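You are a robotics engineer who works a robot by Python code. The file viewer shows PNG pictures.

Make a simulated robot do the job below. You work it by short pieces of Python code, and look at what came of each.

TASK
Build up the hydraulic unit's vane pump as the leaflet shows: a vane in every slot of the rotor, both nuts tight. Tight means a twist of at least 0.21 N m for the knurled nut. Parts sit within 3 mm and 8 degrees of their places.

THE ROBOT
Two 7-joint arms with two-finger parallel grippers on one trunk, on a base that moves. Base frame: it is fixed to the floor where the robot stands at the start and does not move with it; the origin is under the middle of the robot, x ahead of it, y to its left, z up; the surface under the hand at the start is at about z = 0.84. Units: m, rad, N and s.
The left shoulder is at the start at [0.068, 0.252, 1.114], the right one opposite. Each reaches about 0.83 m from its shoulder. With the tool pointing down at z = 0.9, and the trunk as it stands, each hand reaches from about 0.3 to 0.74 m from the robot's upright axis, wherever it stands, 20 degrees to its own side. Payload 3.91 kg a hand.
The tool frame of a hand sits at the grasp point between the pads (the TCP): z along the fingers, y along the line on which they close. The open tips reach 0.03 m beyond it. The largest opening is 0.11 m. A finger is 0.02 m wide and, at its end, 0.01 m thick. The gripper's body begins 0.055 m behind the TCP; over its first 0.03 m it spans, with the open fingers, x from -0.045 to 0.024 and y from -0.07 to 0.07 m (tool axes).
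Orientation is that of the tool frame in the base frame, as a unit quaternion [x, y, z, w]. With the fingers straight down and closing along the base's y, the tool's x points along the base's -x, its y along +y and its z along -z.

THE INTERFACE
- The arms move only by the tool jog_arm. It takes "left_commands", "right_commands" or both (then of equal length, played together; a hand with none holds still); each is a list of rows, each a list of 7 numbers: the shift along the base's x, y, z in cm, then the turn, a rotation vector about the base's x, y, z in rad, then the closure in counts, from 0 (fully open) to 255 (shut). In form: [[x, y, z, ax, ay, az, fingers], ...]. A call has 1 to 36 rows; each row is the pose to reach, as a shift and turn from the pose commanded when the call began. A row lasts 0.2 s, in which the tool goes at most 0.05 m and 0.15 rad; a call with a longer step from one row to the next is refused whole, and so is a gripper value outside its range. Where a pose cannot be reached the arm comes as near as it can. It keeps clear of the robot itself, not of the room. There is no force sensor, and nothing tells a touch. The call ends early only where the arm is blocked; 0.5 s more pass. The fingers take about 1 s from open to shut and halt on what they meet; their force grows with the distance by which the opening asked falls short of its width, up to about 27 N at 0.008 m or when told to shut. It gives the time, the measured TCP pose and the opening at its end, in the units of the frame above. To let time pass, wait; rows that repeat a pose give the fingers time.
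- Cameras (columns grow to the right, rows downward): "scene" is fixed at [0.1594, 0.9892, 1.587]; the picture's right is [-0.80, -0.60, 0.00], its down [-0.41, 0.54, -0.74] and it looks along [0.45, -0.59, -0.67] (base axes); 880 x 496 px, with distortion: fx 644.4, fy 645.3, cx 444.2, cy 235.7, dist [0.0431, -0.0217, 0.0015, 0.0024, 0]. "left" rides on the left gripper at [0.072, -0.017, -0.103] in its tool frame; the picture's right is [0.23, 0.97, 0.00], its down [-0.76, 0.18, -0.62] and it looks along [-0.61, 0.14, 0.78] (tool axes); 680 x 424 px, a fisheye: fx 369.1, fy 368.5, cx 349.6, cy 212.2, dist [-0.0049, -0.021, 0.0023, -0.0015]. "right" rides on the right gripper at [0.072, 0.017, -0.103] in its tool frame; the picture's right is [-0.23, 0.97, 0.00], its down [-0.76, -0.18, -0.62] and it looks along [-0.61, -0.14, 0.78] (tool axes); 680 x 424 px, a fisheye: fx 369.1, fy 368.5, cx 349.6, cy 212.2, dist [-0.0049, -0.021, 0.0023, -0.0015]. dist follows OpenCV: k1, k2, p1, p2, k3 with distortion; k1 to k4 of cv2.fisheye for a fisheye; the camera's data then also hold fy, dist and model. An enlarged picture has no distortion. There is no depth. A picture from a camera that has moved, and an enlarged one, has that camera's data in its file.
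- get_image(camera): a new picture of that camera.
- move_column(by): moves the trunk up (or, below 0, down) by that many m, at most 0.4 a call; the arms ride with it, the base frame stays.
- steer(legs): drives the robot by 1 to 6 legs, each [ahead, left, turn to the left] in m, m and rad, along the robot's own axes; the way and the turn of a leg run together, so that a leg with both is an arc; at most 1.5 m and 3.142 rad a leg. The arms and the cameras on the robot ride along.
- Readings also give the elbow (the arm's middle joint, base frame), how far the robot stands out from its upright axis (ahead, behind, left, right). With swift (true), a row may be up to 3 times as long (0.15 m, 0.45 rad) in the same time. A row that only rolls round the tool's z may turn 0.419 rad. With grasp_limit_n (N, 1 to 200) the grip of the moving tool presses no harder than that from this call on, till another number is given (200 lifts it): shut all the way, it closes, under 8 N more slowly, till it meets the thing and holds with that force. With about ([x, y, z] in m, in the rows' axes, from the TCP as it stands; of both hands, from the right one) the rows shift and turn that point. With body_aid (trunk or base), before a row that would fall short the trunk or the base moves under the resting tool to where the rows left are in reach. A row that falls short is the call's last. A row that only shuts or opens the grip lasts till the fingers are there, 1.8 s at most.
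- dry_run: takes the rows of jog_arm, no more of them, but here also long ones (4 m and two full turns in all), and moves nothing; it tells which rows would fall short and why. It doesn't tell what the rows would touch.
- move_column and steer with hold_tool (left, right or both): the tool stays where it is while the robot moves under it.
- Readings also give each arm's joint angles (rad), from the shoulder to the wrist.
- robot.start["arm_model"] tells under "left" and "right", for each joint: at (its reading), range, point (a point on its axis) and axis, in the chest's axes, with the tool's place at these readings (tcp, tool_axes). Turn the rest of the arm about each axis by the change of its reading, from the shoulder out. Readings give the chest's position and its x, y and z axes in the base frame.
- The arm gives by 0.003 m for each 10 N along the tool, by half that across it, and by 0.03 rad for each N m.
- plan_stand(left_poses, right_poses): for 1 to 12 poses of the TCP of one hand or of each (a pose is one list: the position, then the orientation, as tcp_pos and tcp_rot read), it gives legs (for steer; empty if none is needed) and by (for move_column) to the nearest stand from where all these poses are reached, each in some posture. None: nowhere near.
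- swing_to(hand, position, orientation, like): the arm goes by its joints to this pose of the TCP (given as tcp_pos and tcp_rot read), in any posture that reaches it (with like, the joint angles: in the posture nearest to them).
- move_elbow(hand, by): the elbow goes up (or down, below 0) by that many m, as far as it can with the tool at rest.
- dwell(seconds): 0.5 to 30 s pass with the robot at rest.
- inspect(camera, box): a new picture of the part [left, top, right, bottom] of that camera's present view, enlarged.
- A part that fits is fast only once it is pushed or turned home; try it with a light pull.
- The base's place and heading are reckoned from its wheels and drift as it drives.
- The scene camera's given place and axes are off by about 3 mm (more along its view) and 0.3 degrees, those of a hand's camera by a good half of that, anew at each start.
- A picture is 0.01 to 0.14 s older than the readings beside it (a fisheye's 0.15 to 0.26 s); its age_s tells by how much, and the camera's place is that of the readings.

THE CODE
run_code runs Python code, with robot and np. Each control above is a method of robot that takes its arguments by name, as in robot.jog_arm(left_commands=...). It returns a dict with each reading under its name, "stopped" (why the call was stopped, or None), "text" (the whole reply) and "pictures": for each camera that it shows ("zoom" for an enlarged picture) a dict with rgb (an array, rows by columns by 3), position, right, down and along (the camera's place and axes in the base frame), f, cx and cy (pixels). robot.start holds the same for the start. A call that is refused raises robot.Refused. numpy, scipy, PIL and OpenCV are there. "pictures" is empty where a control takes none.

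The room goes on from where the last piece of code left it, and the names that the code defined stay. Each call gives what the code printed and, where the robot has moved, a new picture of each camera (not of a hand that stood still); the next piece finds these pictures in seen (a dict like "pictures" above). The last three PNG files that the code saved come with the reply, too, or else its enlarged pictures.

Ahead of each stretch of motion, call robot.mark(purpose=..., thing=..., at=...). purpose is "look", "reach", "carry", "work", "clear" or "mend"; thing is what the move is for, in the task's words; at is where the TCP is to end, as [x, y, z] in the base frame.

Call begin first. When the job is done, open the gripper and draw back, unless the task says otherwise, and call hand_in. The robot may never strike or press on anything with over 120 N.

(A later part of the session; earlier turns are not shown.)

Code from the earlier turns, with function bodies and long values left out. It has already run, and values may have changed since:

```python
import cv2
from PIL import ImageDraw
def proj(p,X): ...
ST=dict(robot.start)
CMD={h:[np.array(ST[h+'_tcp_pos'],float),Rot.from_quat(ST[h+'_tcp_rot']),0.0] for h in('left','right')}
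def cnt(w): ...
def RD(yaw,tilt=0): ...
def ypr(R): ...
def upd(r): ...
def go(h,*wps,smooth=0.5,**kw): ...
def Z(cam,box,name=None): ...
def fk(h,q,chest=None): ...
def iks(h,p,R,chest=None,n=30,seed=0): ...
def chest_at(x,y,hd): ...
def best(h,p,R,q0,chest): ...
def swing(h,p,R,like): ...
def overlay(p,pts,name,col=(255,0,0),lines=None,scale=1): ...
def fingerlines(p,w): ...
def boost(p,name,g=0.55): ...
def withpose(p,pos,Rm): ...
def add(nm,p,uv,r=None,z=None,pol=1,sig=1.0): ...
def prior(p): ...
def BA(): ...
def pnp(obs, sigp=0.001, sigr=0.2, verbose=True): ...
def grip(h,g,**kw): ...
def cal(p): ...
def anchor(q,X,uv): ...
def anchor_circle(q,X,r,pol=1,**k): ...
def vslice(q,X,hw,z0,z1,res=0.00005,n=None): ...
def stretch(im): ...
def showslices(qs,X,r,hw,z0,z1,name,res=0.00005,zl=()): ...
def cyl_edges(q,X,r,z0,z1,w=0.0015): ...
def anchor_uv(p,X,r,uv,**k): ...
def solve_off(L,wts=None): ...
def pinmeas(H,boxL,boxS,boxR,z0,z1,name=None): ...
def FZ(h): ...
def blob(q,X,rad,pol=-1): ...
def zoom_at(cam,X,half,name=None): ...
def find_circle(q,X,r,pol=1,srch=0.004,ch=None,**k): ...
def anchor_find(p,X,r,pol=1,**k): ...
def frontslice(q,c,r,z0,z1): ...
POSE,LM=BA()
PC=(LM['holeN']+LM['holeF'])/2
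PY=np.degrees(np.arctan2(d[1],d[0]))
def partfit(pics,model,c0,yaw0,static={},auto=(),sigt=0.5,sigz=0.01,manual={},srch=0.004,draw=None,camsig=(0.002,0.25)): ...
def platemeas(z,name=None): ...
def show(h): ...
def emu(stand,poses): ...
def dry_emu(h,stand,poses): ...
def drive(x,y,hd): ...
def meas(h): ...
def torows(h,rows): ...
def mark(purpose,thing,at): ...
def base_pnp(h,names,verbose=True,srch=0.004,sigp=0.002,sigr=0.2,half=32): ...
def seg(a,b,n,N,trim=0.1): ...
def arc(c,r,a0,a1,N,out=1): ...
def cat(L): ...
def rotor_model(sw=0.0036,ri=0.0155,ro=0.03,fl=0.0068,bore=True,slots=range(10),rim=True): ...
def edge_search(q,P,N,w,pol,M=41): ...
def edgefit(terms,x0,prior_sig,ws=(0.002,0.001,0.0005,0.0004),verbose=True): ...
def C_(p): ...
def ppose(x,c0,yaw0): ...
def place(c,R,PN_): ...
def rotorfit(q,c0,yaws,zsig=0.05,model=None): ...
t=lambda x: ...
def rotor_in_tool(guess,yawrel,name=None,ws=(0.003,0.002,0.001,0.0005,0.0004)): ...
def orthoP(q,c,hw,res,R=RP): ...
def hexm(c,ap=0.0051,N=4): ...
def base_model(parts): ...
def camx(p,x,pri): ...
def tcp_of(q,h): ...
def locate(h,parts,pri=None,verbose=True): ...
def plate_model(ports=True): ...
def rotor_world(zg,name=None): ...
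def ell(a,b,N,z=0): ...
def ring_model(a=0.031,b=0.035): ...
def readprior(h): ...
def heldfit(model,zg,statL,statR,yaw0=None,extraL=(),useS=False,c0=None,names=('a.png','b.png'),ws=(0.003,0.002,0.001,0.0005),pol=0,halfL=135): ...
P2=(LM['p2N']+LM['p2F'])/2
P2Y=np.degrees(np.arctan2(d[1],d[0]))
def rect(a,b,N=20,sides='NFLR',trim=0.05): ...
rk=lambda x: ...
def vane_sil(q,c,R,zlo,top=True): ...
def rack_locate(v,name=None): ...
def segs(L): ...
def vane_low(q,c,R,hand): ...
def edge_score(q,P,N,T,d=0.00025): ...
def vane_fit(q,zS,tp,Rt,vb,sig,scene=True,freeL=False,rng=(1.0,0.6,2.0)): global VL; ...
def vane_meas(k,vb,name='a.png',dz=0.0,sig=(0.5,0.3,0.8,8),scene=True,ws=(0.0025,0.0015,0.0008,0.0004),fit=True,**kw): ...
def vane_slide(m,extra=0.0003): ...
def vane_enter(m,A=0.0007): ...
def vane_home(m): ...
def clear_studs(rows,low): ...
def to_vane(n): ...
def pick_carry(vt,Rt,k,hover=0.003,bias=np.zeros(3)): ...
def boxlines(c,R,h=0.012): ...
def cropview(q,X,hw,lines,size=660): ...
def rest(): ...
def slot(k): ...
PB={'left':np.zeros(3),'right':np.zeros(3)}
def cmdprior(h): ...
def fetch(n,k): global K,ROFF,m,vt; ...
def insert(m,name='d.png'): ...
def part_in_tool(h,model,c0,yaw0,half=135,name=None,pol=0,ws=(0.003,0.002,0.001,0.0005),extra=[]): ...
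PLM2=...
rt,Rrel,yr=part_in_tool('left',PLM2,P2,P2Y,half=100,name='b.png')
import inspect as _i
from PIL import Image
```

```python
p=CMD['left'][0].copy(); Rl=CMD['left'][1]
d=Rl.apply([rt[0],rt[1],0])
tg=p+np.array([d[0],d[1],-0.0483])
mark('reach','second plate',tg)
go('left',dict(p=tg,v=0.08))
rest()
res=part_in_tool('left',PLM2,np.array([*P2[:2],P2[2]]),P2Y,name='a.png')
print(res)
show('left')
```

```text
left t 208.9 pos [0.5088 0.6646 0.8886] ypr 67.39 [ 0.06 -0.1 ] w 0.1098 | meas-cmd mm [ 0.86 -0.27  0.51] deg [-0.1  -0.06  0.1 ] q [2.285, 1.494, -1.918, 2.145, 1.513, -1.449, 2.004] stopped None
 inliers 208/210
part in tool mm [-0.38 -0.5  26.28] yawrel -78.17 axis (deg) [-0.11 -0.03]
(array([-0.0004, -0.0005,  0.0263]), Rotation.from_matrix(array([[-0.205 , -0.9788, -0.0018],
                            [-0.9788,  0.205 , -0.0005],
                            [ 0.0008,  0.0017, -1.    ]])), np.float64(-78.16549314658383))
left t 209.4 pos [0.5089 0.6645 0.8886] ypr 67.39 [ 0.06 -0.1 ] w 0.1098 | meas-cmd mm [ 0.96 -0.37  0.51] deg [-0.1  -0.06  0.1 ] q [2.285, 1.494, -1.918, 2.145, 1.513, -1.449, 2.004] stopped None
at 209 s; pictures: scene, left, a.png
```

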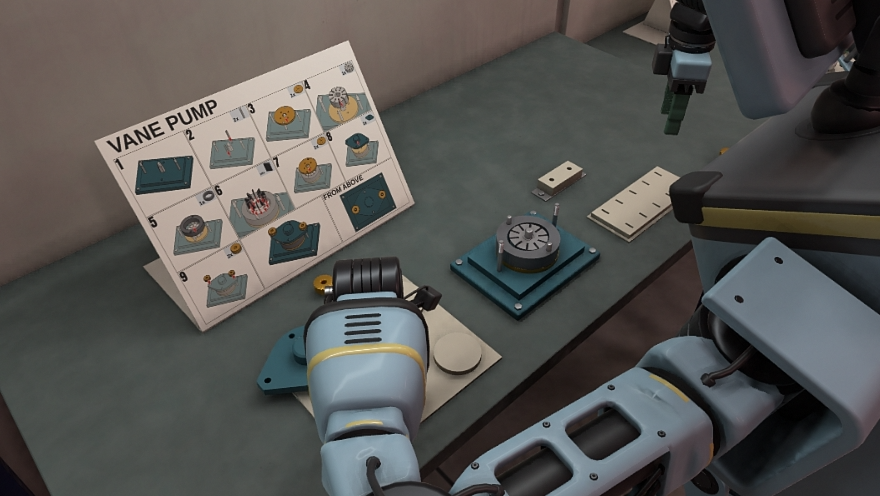

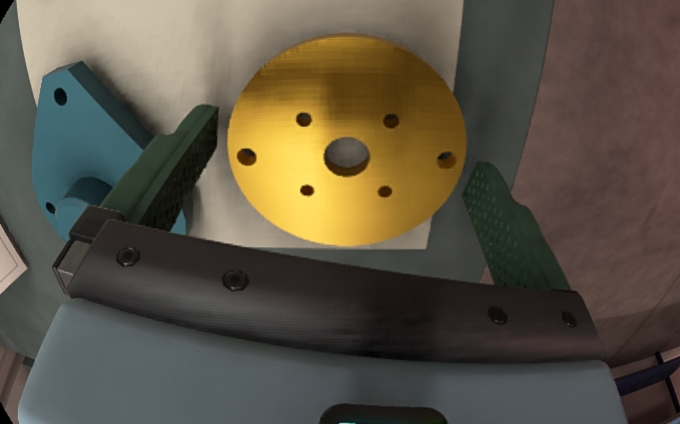

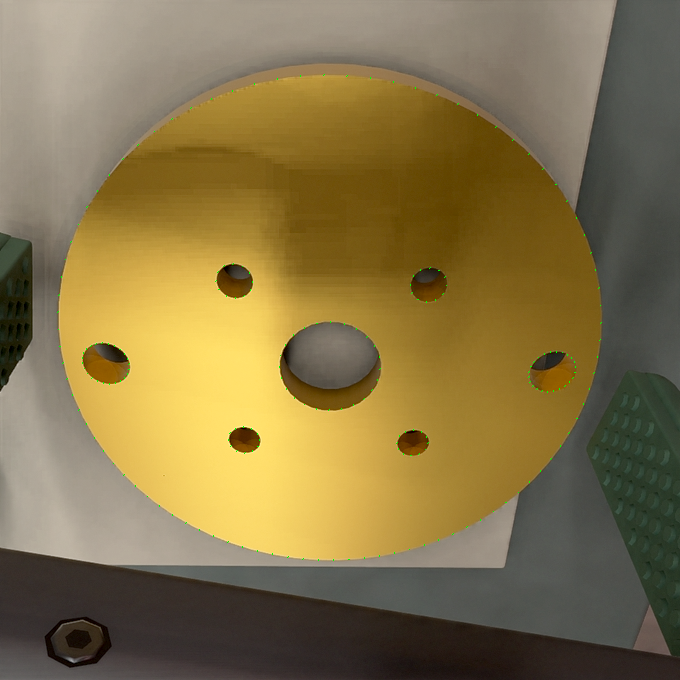

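```python
grip('left',255.)
show('left')
p=CMD['left'][0].copy()
tgz=PC[2]+0.046+0.005+0.008+0.0263
tg=np.array([PC[0],PC[1],tgz])
mark('carry','second plate',tg)
print(ST['left'].keys() if isinstance(ST.get('left'),dict) else type(ST))
res=part_in_tool('left',PLM2,np.array([*P2[:2],P2[2]]),P2Y,name='a.png')
rt,Rrel,yr=res
print(tgz)
```

```text
left t 210.4 pos [0.509  0.6645 0.8886] ypr 67.39 [ 0.06 -0.1 ] w 0.0996 | meas-cmd mm [ 1.06 -0.37  0.51] deg [-0.1  -0.06  0.1 ] q [2.285, 1.494, -1.918, 2.145, 1.513, -1.449, 2.004] stopped None
left t 210.4 pos [0.509  0.6645 0.8886] ypr 67.39 [ 0.06 -0.1 ] w 0.0996 | meas-cmd mm [ 1.06 -0.37  0.51] deg [-0.1  -0.06  0.1 ] q [2.285, 1.494, -1.918, 2.145, 1.513, -1.449, 2.004] stopped None
<class 'dict'>
 inliers 208/210
part in tool mm [-0.41 -0.05 26.36] yawrel -78.14 axis (deg) [-0.12 -0.05]
0.9547642401486772
at 210 s; pictures: scene, left, a.png
```

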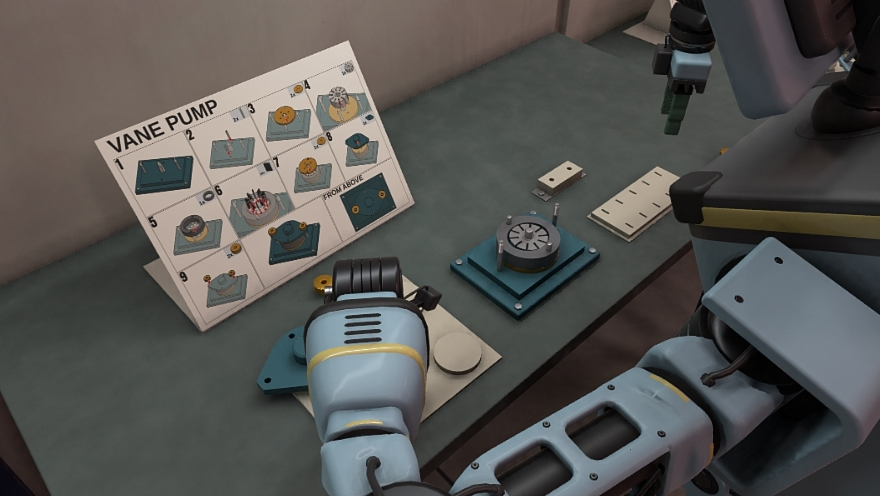

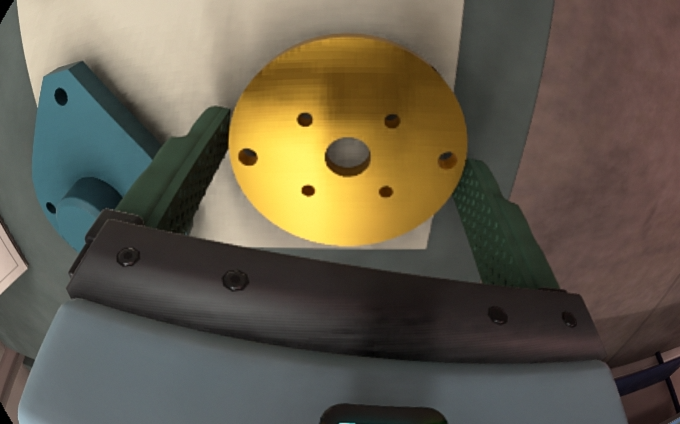

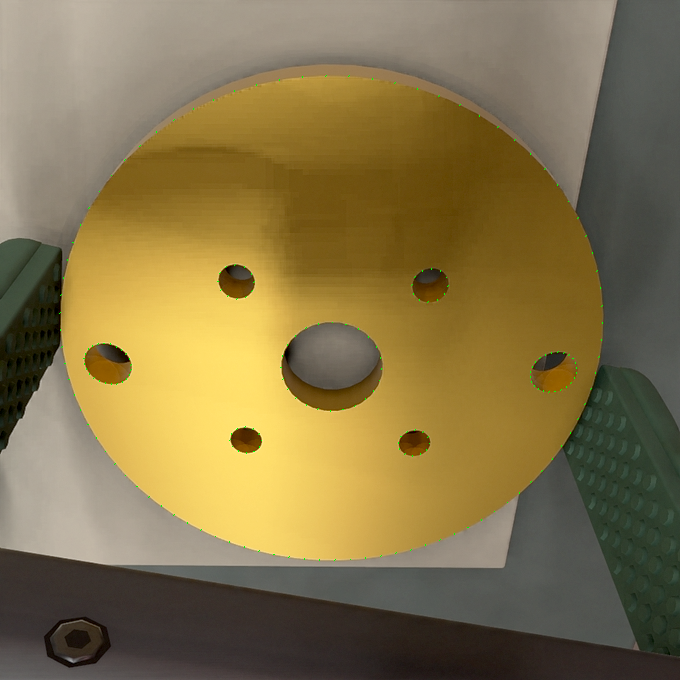

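```python
p=CMD['left'][0].copy()
yawT=PY-0.5-yr
Rt_=RD(yawT)
off=Rt_.apply([rt[0],rt[1],0])
tg=np.array([PC[0]+0.0005-off[0]+0.0005,PC[1]-0.0001-off[1],tgz])
wps=[dict(p=p+[0,0,0.03],v=0.10),dict(p=np.array([p[0],p[1]-0.06,0.985]),v=0.2),dict(p=np.array([tg[0],tg[1]+0.02,0.985]),R=Rt_,v=0.22),dict(p=np.array([tg[0],tg[1],0.978]),v=0.08),dict(p=tg,v=0.05)]
go('left',*wps)
rest()
res=part_in_tool('left',PLM2,np.array([tg[0],tg[1],tgz-0.0263]),PY,name='c.png')
rt,Rrel,yr=res
```

```text
left t 214.1 pos [0.5058 0.3135 0.9537] ypr 67.45 [0. 0.] w 0.0996 | meas-cmd mm [-0.46 -0.85 -1.06] deg [0.   0.   0.01] q [2.365, 0.449, -1.808, 1.925, 1.785, -1.384, 2.777] stopped None
 inliers 207/210
part in tool mm [-0.42 -0.07 26.31] yawrel -78.14 axis (deg) [-0.11 -0.1 ]
at 215 s; pictures: scene, left, c.png
```

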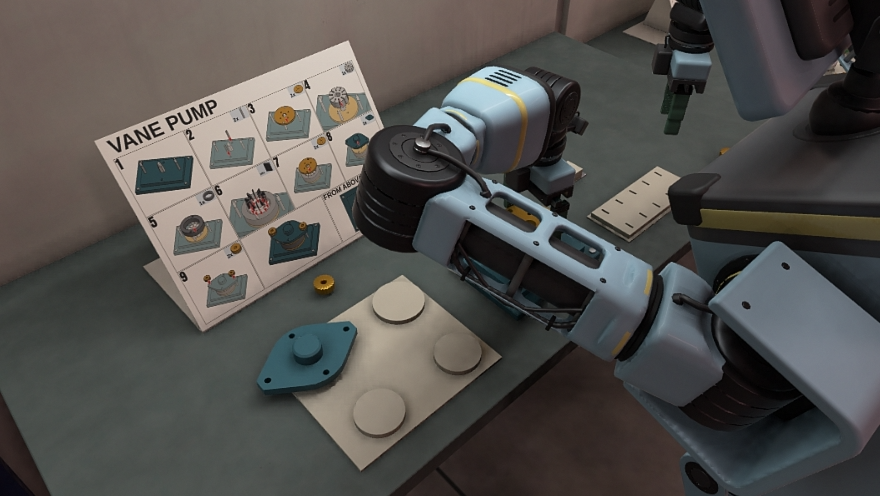

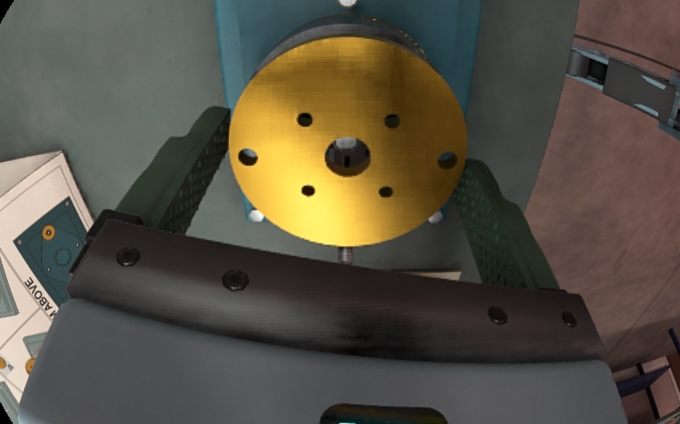

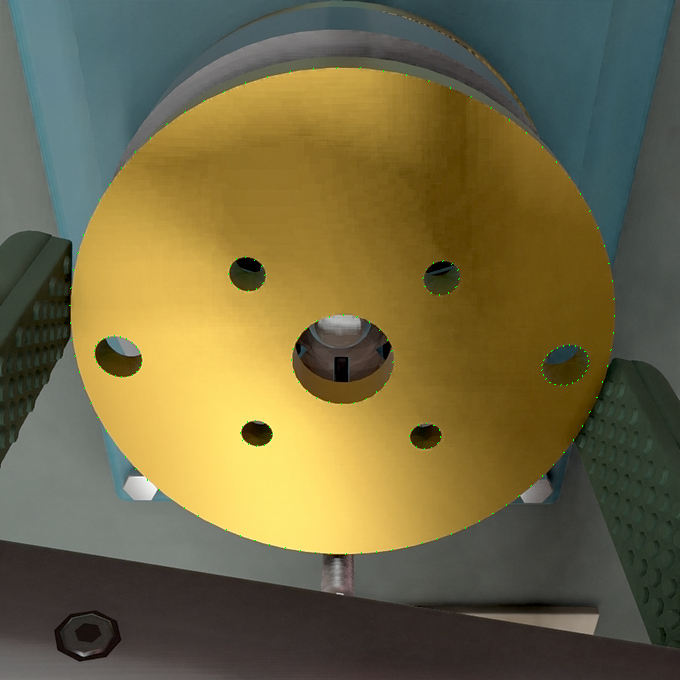

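```python
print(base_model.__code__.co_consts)
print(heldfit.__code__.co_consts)
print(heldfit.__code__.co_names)
try:
    out=heldfit(PLM2,tgz-0.0263-PC[2],['boltNL','boltFL','studR','edgeN','edgeF'],None,PY)
    print(out)
except Exception as e:
    import traceback; traceback.print_exc()
```

```text
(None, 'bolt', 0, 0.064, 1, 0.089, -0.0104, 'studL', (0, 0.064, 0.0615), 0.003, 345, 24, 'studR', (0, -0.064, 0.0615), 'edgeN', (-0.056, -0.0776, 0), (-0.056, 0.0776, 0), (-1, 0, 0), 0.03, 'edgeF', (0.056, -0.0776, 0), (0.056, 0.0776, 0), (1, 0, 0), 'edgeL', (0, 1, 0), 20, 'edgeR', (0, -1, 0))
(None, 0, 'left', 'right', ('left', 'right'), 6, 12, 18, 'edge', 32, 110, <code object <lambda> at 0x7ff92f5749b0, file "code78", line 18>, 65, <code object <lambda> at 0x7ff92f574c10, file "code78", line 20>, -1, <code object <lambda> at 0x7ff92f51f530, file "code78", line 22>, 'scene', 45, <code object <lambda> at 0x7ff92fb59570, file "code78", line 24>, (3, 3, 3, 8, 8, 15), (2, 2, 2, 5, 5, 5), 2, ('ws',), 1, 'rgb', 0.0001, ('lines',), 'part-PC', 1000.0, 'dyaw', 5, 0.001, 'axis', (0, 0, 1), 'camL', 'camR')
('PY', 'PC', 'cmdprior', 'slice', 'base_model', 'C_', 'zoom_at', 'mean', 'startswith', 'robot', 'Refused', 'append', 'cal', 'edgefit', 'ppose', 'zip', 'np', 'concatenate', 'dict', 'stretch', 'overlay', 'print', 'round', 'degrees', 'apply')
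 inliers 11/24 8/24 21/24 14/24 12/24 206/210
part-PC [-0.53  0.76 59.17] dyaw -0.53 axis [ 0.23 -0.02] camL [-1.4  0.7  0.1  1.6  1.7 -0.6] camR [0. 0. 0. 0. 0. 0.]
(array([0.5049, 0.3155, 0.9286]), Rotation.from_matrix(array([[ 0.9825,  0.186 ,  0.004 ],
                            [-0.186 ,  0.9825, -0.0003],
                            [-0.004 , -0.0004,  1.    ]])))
at 215 s; pictures: a.png
```

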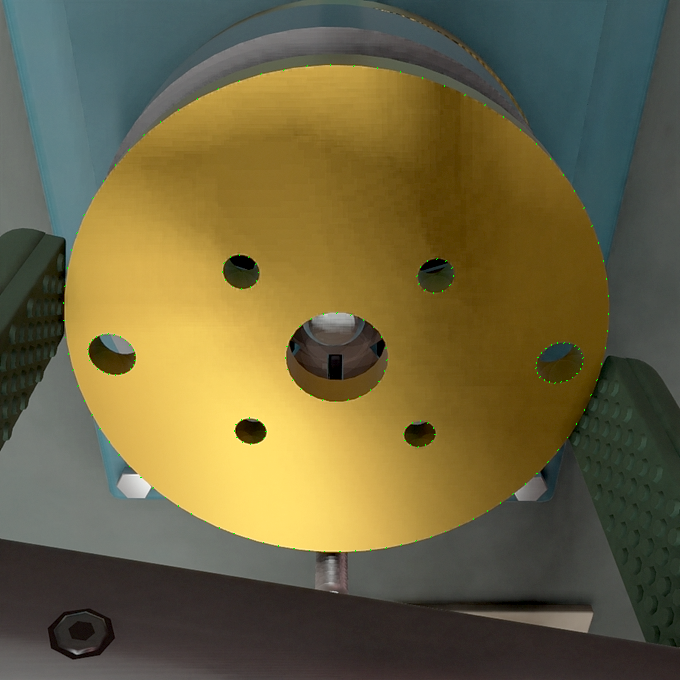

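```python
pri=cmdprior('left')
xc=np.array([-1.4,0.7,0.1,1.6,1.7,-0.6])
def circ3(c,r,n=48):
    a=np.linspace(0,2*np.pi,n,endpoint=False)
    return np.c_[c[0]+r*np.cos(a),c[1]+r*np.sin(a),np.full(n,c[2])]
ims=[]
for nm,X,half in [('shaft',LM['shaft'],30),('studR',LM['studR'],25),('boltNL',LM['boltNL'],25),('boltFL',LM['boltFL'],25)]:
    q=zoom_at('left',X,half)
    qc=camx(C_(q),xc,pri)
    im=Image.fromarray(q['rgb']).convert('RGB'); d=ImageDraw.Draw(im)
    if nm=='shaft': pts=np.r_[circ3(X,0.005),circ3(X-[0,0,0.0015],0.0065)]
    elif nm=='studR': pts=np.r_[circ3(X,0.003),circ3(X-[0,0,0.001],0.004)]
    else: pts=circ3(X,0.006)
    for P_ in pts:
        u_=proj(qc,P_); d.ellipse([u_[0]-1,u_[1]-1,u_[0]+1,u_[1]+1],fill=(255,0,0))
    ims.append(np.array(im.resize((450,450))))
Image.fromarray(np.vstack([np.hstack(ims[:2]),np.hstack(ims[2:])])).save('a.png')
```

```text
Traceback (most recent call last):
  File "code114", line 16, in <module>
    u_=proj(qc,P_); d.ellipse([u_[0]-1,u_[1]-1,u_[0]+1,u_[1]+1],fill=(255,0,0))
                                       ~~^^^
IndexError: index 1 is out of bounds for axis 0 with size 1
at 215 s; pictures: 756_zoom.png
```

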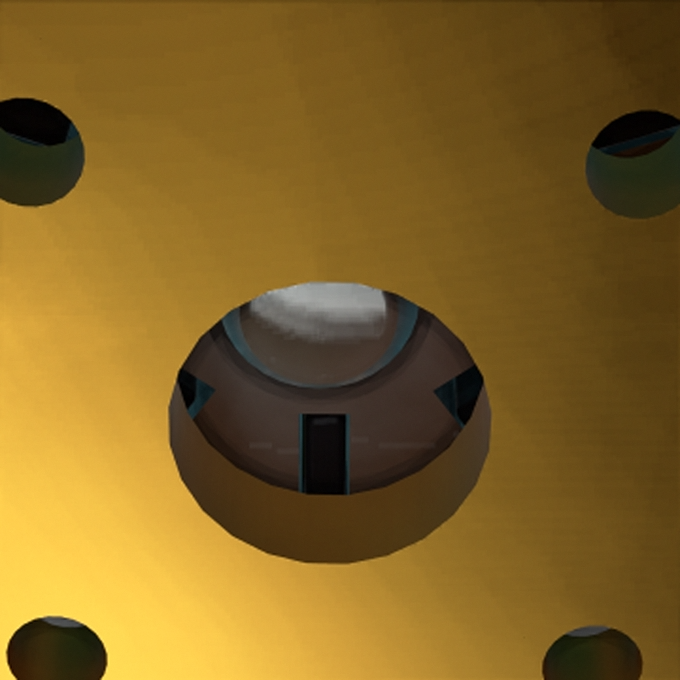

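```python
def ov(qc,q,pts,size=450,col=(255,0,0)):
    im=Image.fromarray(q['rgb']).convert('RGB'); d=ImageDraw.Draw(im)
    for u_ in np.atleast_2d(proj(qc,np.asarray(pts))):
        d.ellipse([u_[0]-1.3,u_[1]-1.3,u_[0]+1.3,u_[1]+1.3],fill=col)
    return np.array(im.resize((size,size)))
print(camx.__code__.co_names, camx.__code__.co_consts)
ims=[]
for nm,X,half in [('shaft',LM['shaft'],30),('studR',LM['studR'],25),('boltNL',LM['boltNL'],25),('boltFL',LM['boltFL'],25)]:
    q=zoom_at('left',X,half)
    qc=camx(C_(q),xc,pri)
    if nm=='shaft': pts=np.r_[circ3(X,0.005),circ3(X-[0,0,0.0015],0.0065)]
    elif nm=='studR': pts=np.r_[circ3(X,0.003),circ3(X-[0,0,0.001],0.004)]
    else: pts=circ3(X,0.006)
    ims.append(ov(qc,q,pts))
Image.fromarray(np.vstack([np.hstack(ims[:2]),np.hstack(ims[2:])])).save('a.png')
```

```text
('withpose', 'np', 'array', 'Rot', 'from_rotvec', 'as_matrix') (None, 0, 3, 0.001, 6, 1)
at 215 s; pictures: a.png
```

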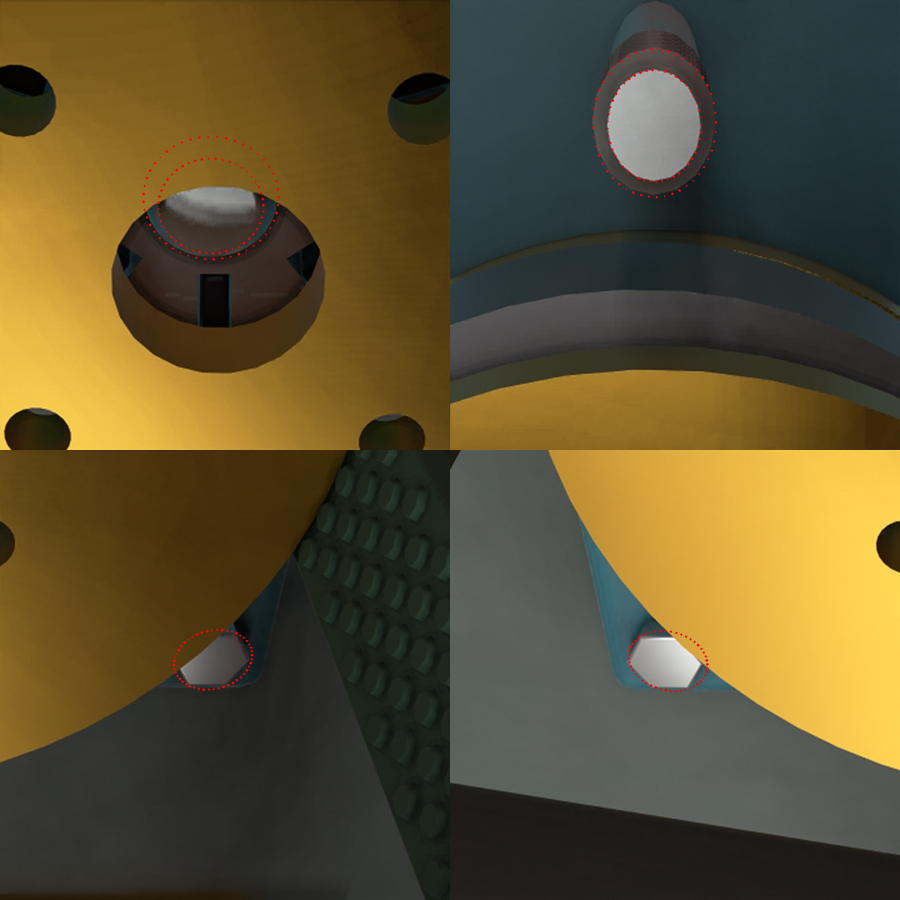

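```python
p=CMD['left'][0].copy()
p1=p+[0.0010,-0.00085,-0.003]
p2=p+[0.0010,-0.00085,-0.0087]
mark('carry','second plate',p2+[0,0,-0.011])
go('left',dict(p=p1,t=0.4),dict(p=p2,t=0.6))
rest()
out=heldfit(PLM2,0.0505,['boltNL','boltFL','studR','edgeN','edgeF'],None,PY)
res=part_in_tool('left',PLM2,out[0],PY,name='c.png')
```

```text
left t 216.3 pos [0.5079 0.3123 0.9459] ypr 67.45 [-0.1  -0.06] w 0.0996 | meas-cmd mm [ 0.63 -1.11 -0.16] deg [-0.06  0.1   0.01] q [2.347, 0.443, -1.817, 1.922, 1.766, -1.372, 2.78] stopped None
 inliers 13/24 10/24 17/24 14/24 12/24 207/210
part-PC [ 0.38 -0.49 49.18] dyaw -0.56 axis [ 0.18 -0.08] camL [-1.5  0.3 -1.2  1.6  1.7 -1.1] camR [0. 0. 0. 0. 0. 0.]
 inliers 207/210
part in tool mm [-0.41 -0.08 26.35] yawrel -78.14 axis (deg) [-0.05 -0.07]
at 217 s; pictures: scene, left, a.png, c.png
```

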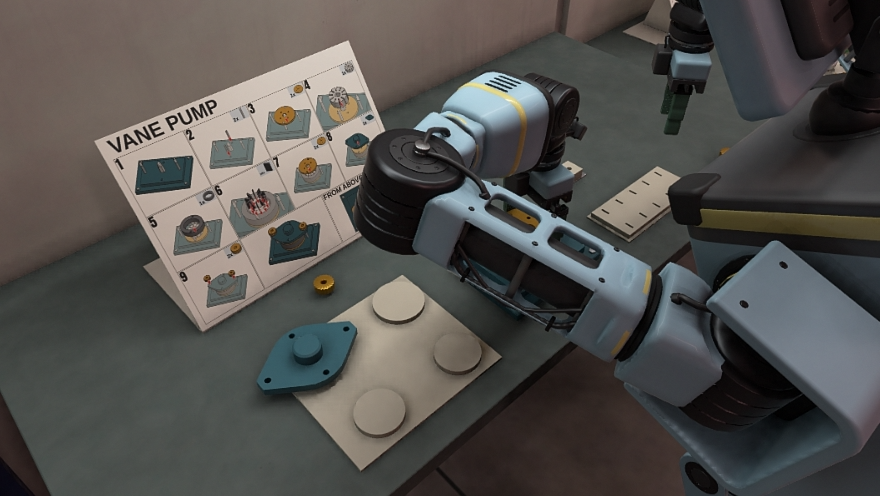

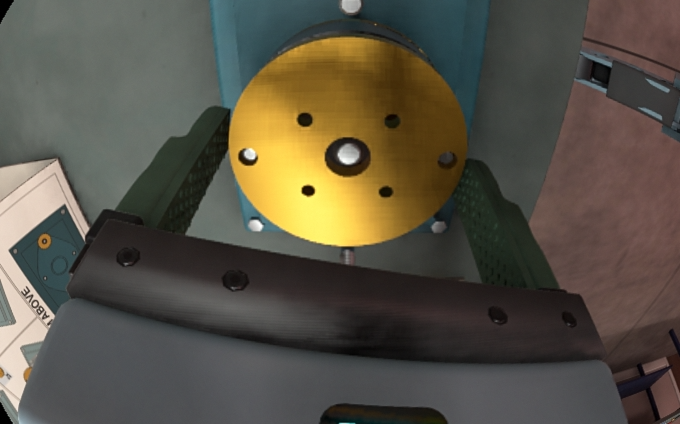

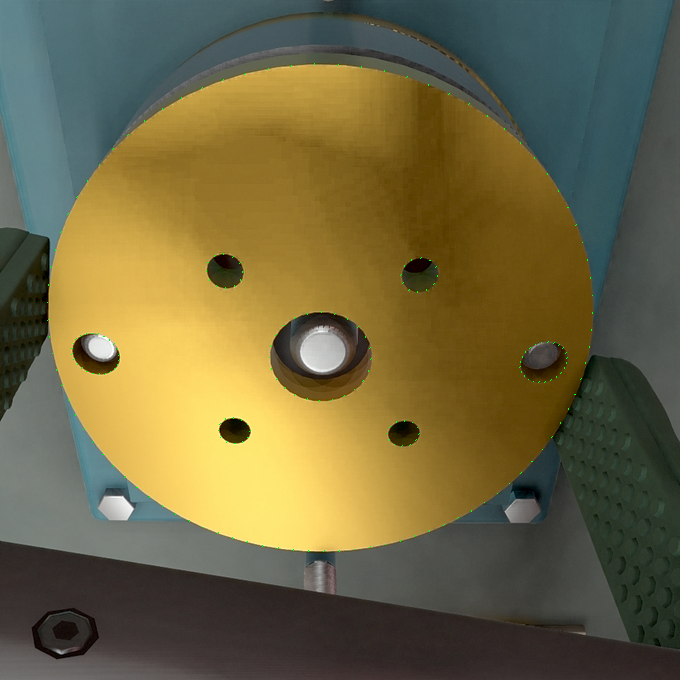

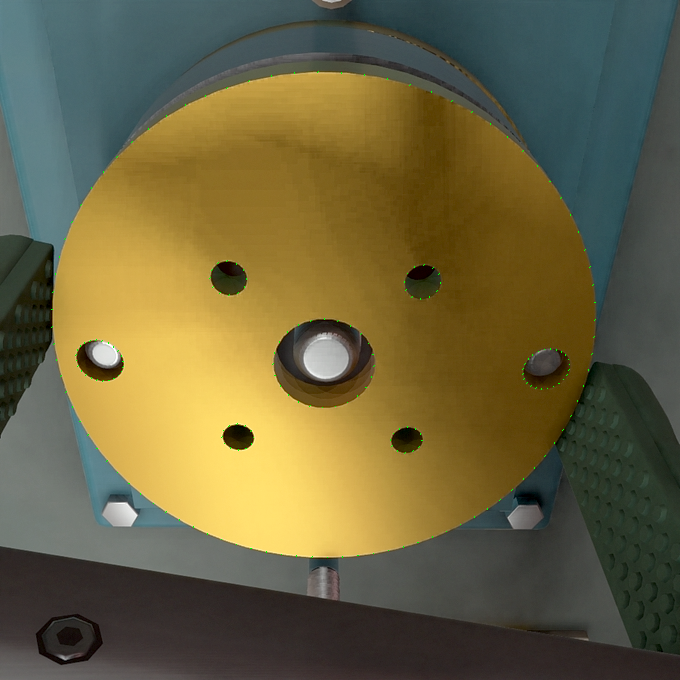

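```python
p=CMD['left'][0].copy()
p2=p+[0,0.0002,-0.0117]
go('left',dict(p=p2,t=0.8))
rest()
out=heldfit(PLM2,0.040,['boltNL','boltFL','studR','edgeN','edgeF'],None,PY)
res=part_in_tool('left',PLM2,out[0],PY,name='c.png')
```

```text
left t 218.3 pos [0.5086 0.314  0.9371] ypr 67.55 [ 0.16 -0.03] w 0.0996 | meas-cmd mm [1.34 0.38 2.74] deg [-0.03 -0.16  0.1 ] q [2.332, 0.445, -1.827, 1.925, 1.742, -1.36, 2.786] stopped None
 inliers 13/24 14/24 11/24 17/24 14/24 189/210
part-PC [ 0.64  0.07 40.16] dyaw -0.75 axis [0.07 0.17] camL [-1.8  0.8  1.4  0.8 -2.2 -1.8] camR [0. 0. 0. 0. 0. 0.]
 inliers 190/210
part in tool mm [-0.41 -0.09 26.25] yawrel -78.21 axis (deg) [-0.23 -0.11]
at 219 s; pictures: scene, left, a.png, c.png
```

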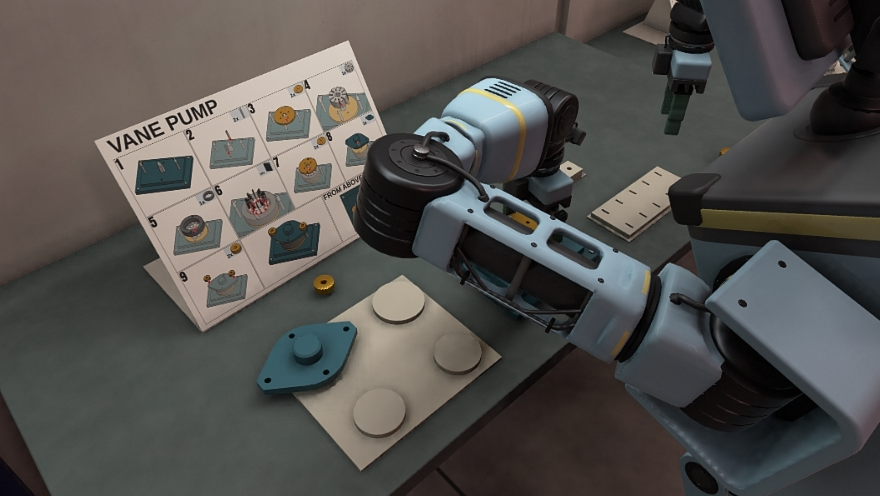

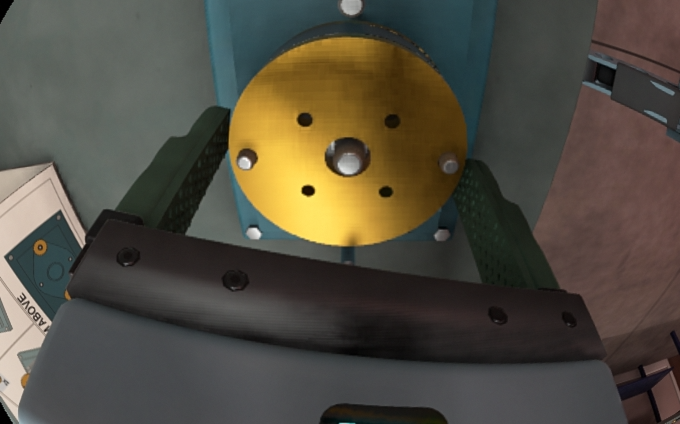

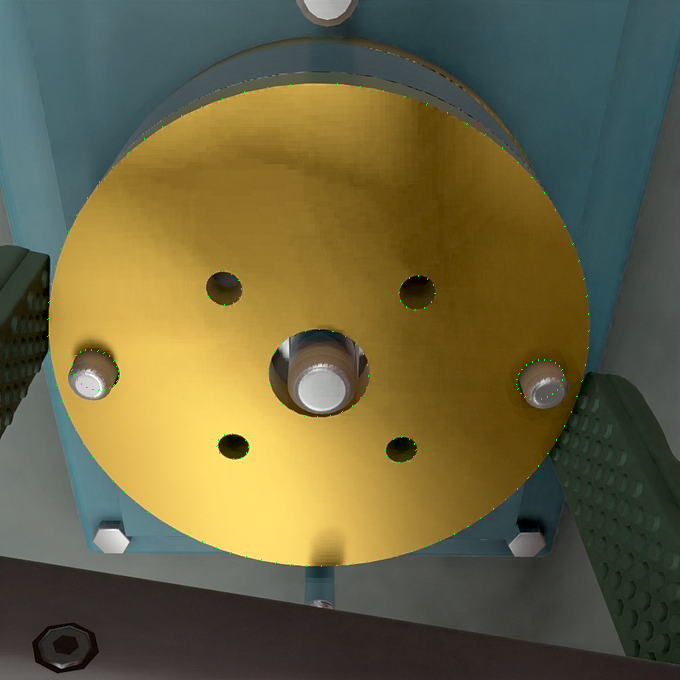

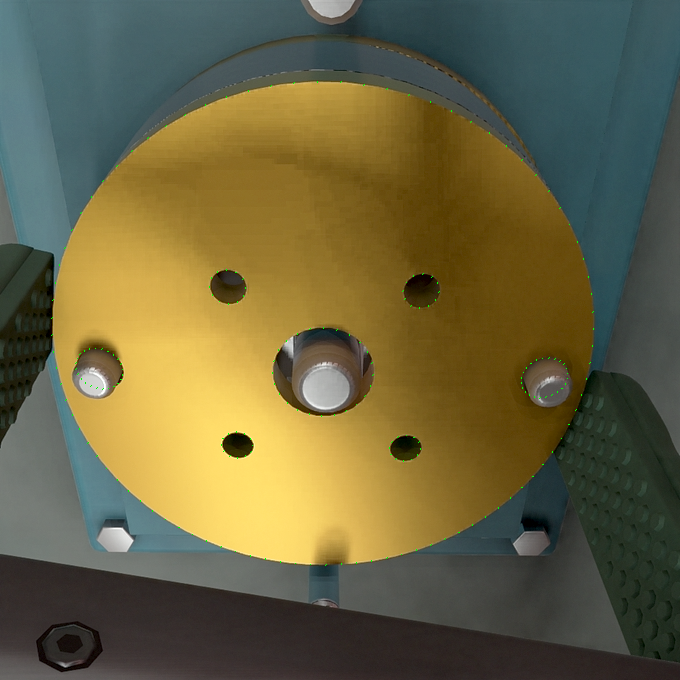

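```python
CC=(LM['cN']+LM['cF']+LM['cR']+LM['cL'])/4
print(CC)
p=CMD['left'][0].copy(); y0=ypr(CMD['left'][1])[0]
print(y0)
hov=np.array([CC[0],CC[1],0.945])
p1=p+[-0.0008,-0.0001,0.0024]
mark('clear','second plate',p1+[0,0,0.045])
go('left',dict(p=p1,R=RD(y0+0.5),t=0.4))
grip('left',0.)
mark('reach','cover',hov)
go('left',dict(p=np.array([p1[0],p1[1],0.982]),v=0.12),
   dict(p=np.array([p1[0]+0.02,p1[1]+0.08,0.99]),R=RD(y0-15),v=0.2),
   dict(p=np.array([CC[0]-0.01,CC[1]-0.03,0.975]),R=RD(-5),g=cnt(0.064),v=0.22),
   dict(p=hov,R=RD(-10.2),v=0.1))
rest()
q=zoom_at('left',CC,150,'a.png')
Z('scene',[470,190,590,290],'c.png')
```

```text
[0.6397 0.6666 0.8654]
67.44
left t 219.9 pos [0.5061 0.3137 0.9376] ypr 67.96 [0.1  0.06] w 0.0996 | meas-cmd mm [-0.36  0.09  0.84] deg [ 0.06 -0.1   0.02] q [2.334, 0.443, -1.826, 1.929, 1.744, -1.36, 2.798] stopped None
left t 220.5 pos [0.5061 0.3134 0.9379] ypr 67.96 [0.25 0.03] w 0.1101 | meas-cmd mm [-0.36 -0.21  1.14] deg [ 0.03 -0.25  0.02] q [2.332, 0.443, -1.826, 1.927, 1.744, -1.361, 2.798] stopped None
left t 224.3 pos [0.6396 0.6658 0.9451] ypr -10.15 [-0.11  0.01] w 0.0642 | meas-cmd mm [-0.06 -0.81  0.1 ] deg [0.01 0.11 0.05] q [2.279, 1.175, -1.791, 1.62, 1.651, -1.545, 0.433] stopped None
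at 225 s; pictures: scene, left, a.png, c.png
```

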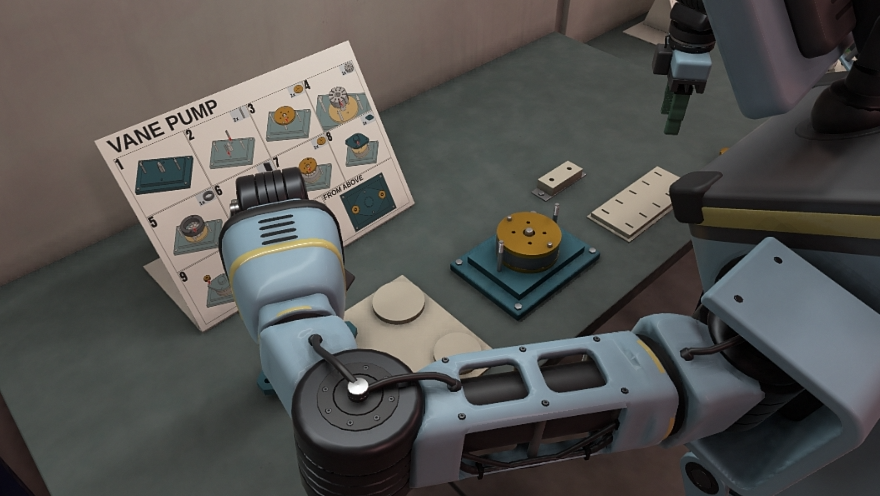

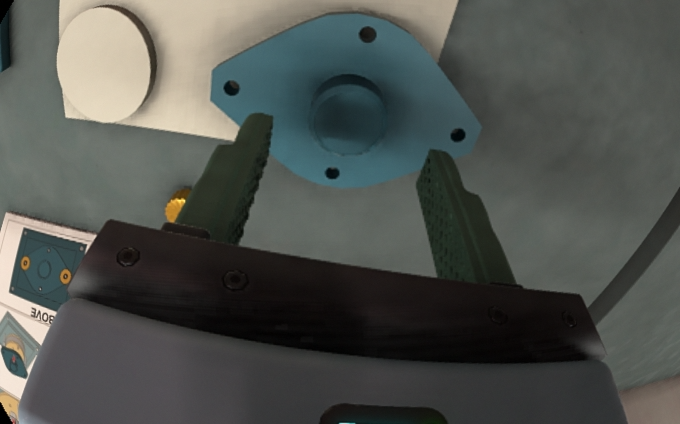

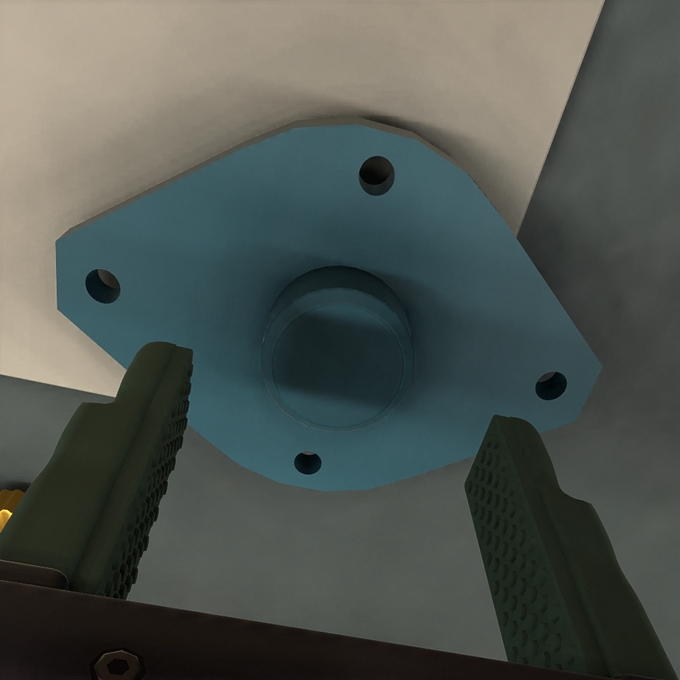

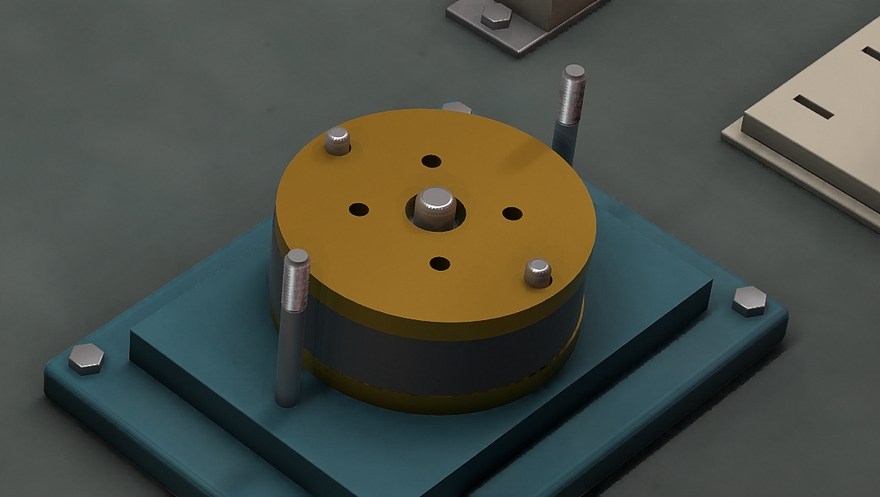

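```python
print(type(PLM2),[np.shape(a) for a in PLM2])
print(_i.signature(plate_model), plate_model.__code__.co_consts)
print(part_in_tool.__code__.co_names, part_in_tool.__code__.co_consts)
a_=arc((0,0,0),0.01,0,345,4,-1)
print(a_)
```

```text
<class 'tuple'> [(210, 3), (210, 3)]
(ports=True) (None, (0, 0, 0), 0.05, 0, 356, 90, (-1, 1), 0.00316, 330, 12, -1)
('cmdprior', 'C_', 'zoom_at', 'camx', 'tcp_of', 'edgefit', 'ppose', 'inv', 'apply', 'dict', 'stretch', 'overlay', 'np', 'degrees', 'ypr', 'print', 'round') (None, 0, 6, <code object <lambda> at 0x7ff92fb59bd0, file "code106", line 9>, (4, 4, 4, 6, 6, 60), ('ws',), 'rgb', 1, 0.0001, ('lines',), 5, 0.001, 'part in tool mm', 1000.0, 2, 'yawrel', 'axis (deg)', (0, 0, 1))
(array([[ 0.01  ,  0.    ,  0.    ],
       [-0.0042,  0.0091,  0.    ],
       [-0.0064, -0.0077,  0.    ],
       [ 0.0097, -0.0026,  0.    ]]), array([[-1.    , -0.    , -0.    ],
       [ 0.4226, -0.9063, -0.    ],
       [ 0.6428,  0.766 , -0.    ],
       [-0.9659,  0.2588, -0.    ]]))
at 225 s; pictures: none, as the robot has not moved
```

```python
COVH=cat([arc((s*0.042,0,0),0.00435,0,345,24,-1) for s in(-1,1)]+[arc((0,s*0.064,0),0.0045,0,345,24,-1) for s in(-1,1)])
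res=part_in_tool('left',COVH,CC,-10.2,half=150,name='a.png')
rt,Rrel,yr=res
pL,RL=CMD['left'][0],CMD['left'][1]
cw=pL+RL.apply(rt); Rw=RL*Rrel
print(cw, Rw.as_euler('zyx',degrees=True))
q=zoom_at('left',CC,150)
qc=camx(C_(q),np.zeros(6),cmdprior('left'))
# ortho picture of the flange top in the cover frame
def ortho_part(qc,rgb,c,R,half=0.09,px=0.0002,z=0):
    g=np.arange(-half,half,px)
    Uu,Vv=np.meshgrid(g,g)   # columns: v to the left..., rows: u
    P_=c+R.apply(np.c_[-Vv.ravel(),-Uu.ravel(),np.full(Uu.size,z)])
    uv=proj(qc,P_).reshape(len(g),len(g),2).astype(np.float32)
    return cv2.remap(rgb,uv[...,0],uv[...,1],cv2.INTER_CUBIC)
o=ortho_part(qc,q['rgb'],cw,Rw)
Image.fromarray(stretch(o)).save('b.png')
```

```text
inliers 95/96
part in tool mm [-0.47  0.08 78.88] yawrel -0.05 axis (deg) [0.03 0.13]
[0.6401 0.6666 0.8661] [-10.2478  -0.0095  -0.1327]
at 225 s; pictures: a.png, b.png
```

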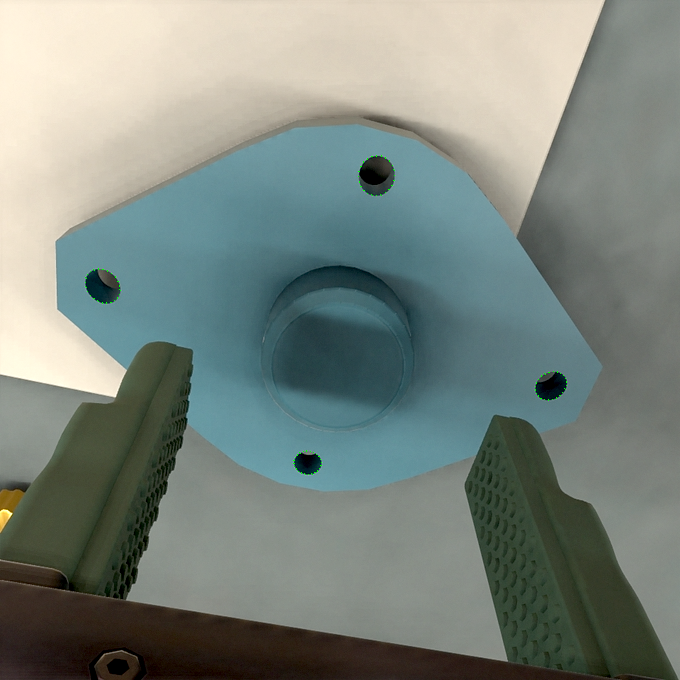

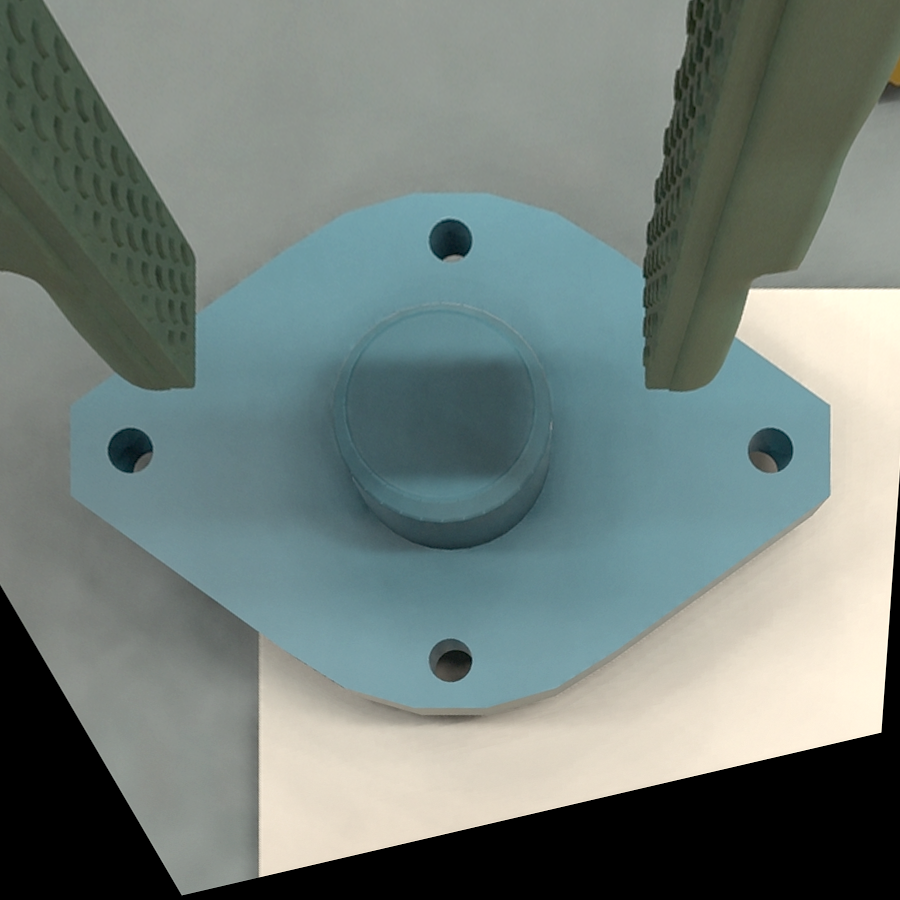

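```python
COVM=cat([COVH]+[seg((-0.009,s*0.076,0),(0.009,s*0.076,0),(0,s,0),10) for s in(-1,1)]+[seg((s*0.0515,-0.0068,0),(s*0.0515,0.0068,0),(s,0,0),8) for s in(-1,1)])
p=CMD['left'][0].copy()
tg=p+CMD['left'][1].apply([rt[0],rt[1],0])+[0,0,-0.0439]
mark('reach','cover',tg)
go('left',dict(p=tg,g=cnt(0.054),v=0.08))
grip('left',255.)
rest()
res=part_in_tool('left',COVM,CC,-10.2,half=190,name='a.png')
rt,Rrel,yr=res
```

```text
left t 226.6 pos [0.6398 0.666  0.901 ] ypr -10.04 [-0.1   0.12] w 0.0544 | meas-cmd mm [-0.34 -0.61 -0.1 ] deg [0.12 0.1  0.16] q [2.19, 1.171, -1.803, 1.618, 1.613, -1.452, 0.438] stopped None
left t 227.2 pos [0.6399 0.6662 0.9011] ypr -10.04 [-0.1   0.12] w 0.0395 | meas-cmd mm [-0.24 -0.41  0.  ] deg [0.12 0.1  0.16] q [2.19, 1.171, -1.803, 1.618, 1.613, -1.452, 0.438] stopped None
 inliers 132/132
part in tool mm [-0.1  -0.17 34.95] yawrel -0.06 axis (deg) [0.   0.08]
at 228 s; pictures: scene, left, a.png
```

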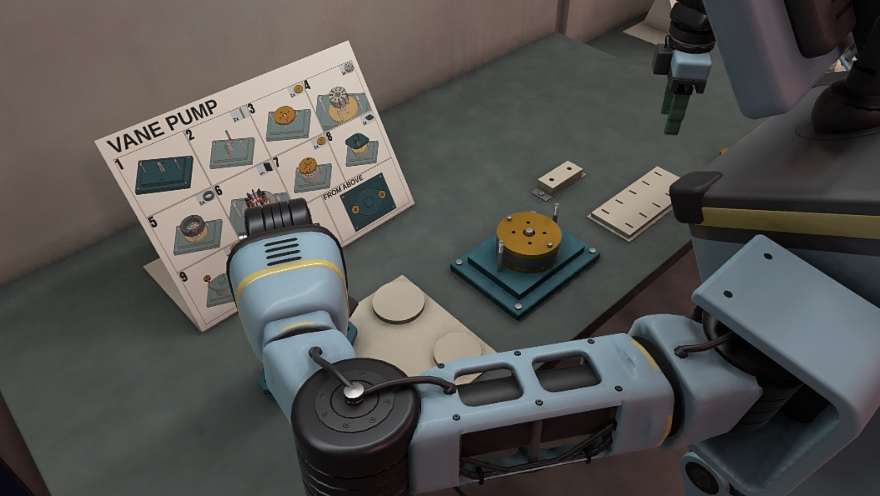

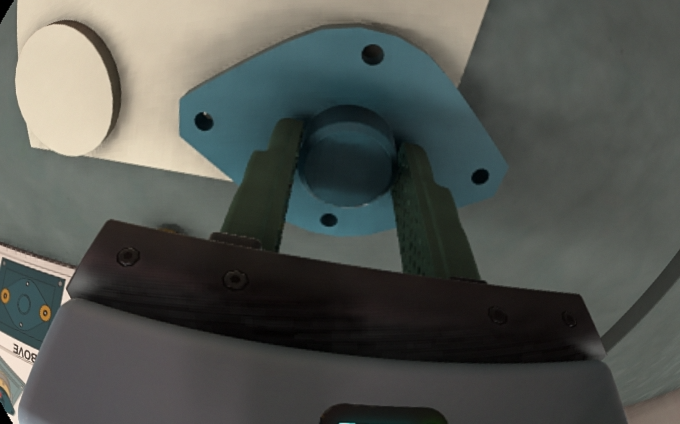

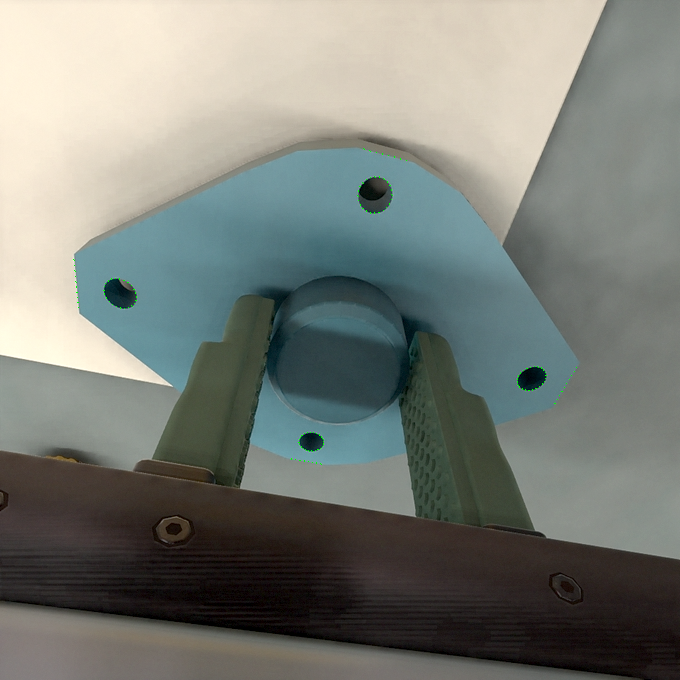

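```python
p=CMD['left'][0].copy()
yawT=PY-yr
Rt_=RD(yawT)
off=Rt_.apply([rt[0],rt[1],0])
tg=np.array([PC[0]-off[0]+0.0012,PC[1]-off[1]-0.0002,0.931+0.004+0.047])
mark('carry','cover',tg)
wps=[dict(p=p+[0,0,0.03],v=0.10),dict(p=np.array([p[0]-0.02,p[1]-0.06,0.995]),v=0.2),dict(p=np.array([tg[0]+0.006,tg[1]+0.02,0.999]),R=Rt_,v=0.22),dict(p=np.array([tg[0],tg[1],0.993]),v=0.08),dict(p=tg,v=0.04)]
go('left',*wps)
rest()
res=part_in_tool('left',COVM,np.array([tg[0],tg[1],tg[2]-0.035]),PY,half=190,name='c.png')
rt,Rrel,yr=res
```

```text
left t 231.3 pos [0.5063 0.314  0.9835] ypr -10.04 [-0.1   0.12] w 0.0395 | meas-cmd mm [-0.3  -0.81  1.5 ] deg [0.12 0.1  0.1 ] q [2.368, 0.459, -1.724, 1.911, 1.815, -1.468, 1.419] stopped None
 inliers 131/132
part in tool mm [-0.16 -0.17 34.94] yawrel -0.06 axis (deg) [-0.03  0.09]
at 232 s; pictures: scene, left, c.png
```

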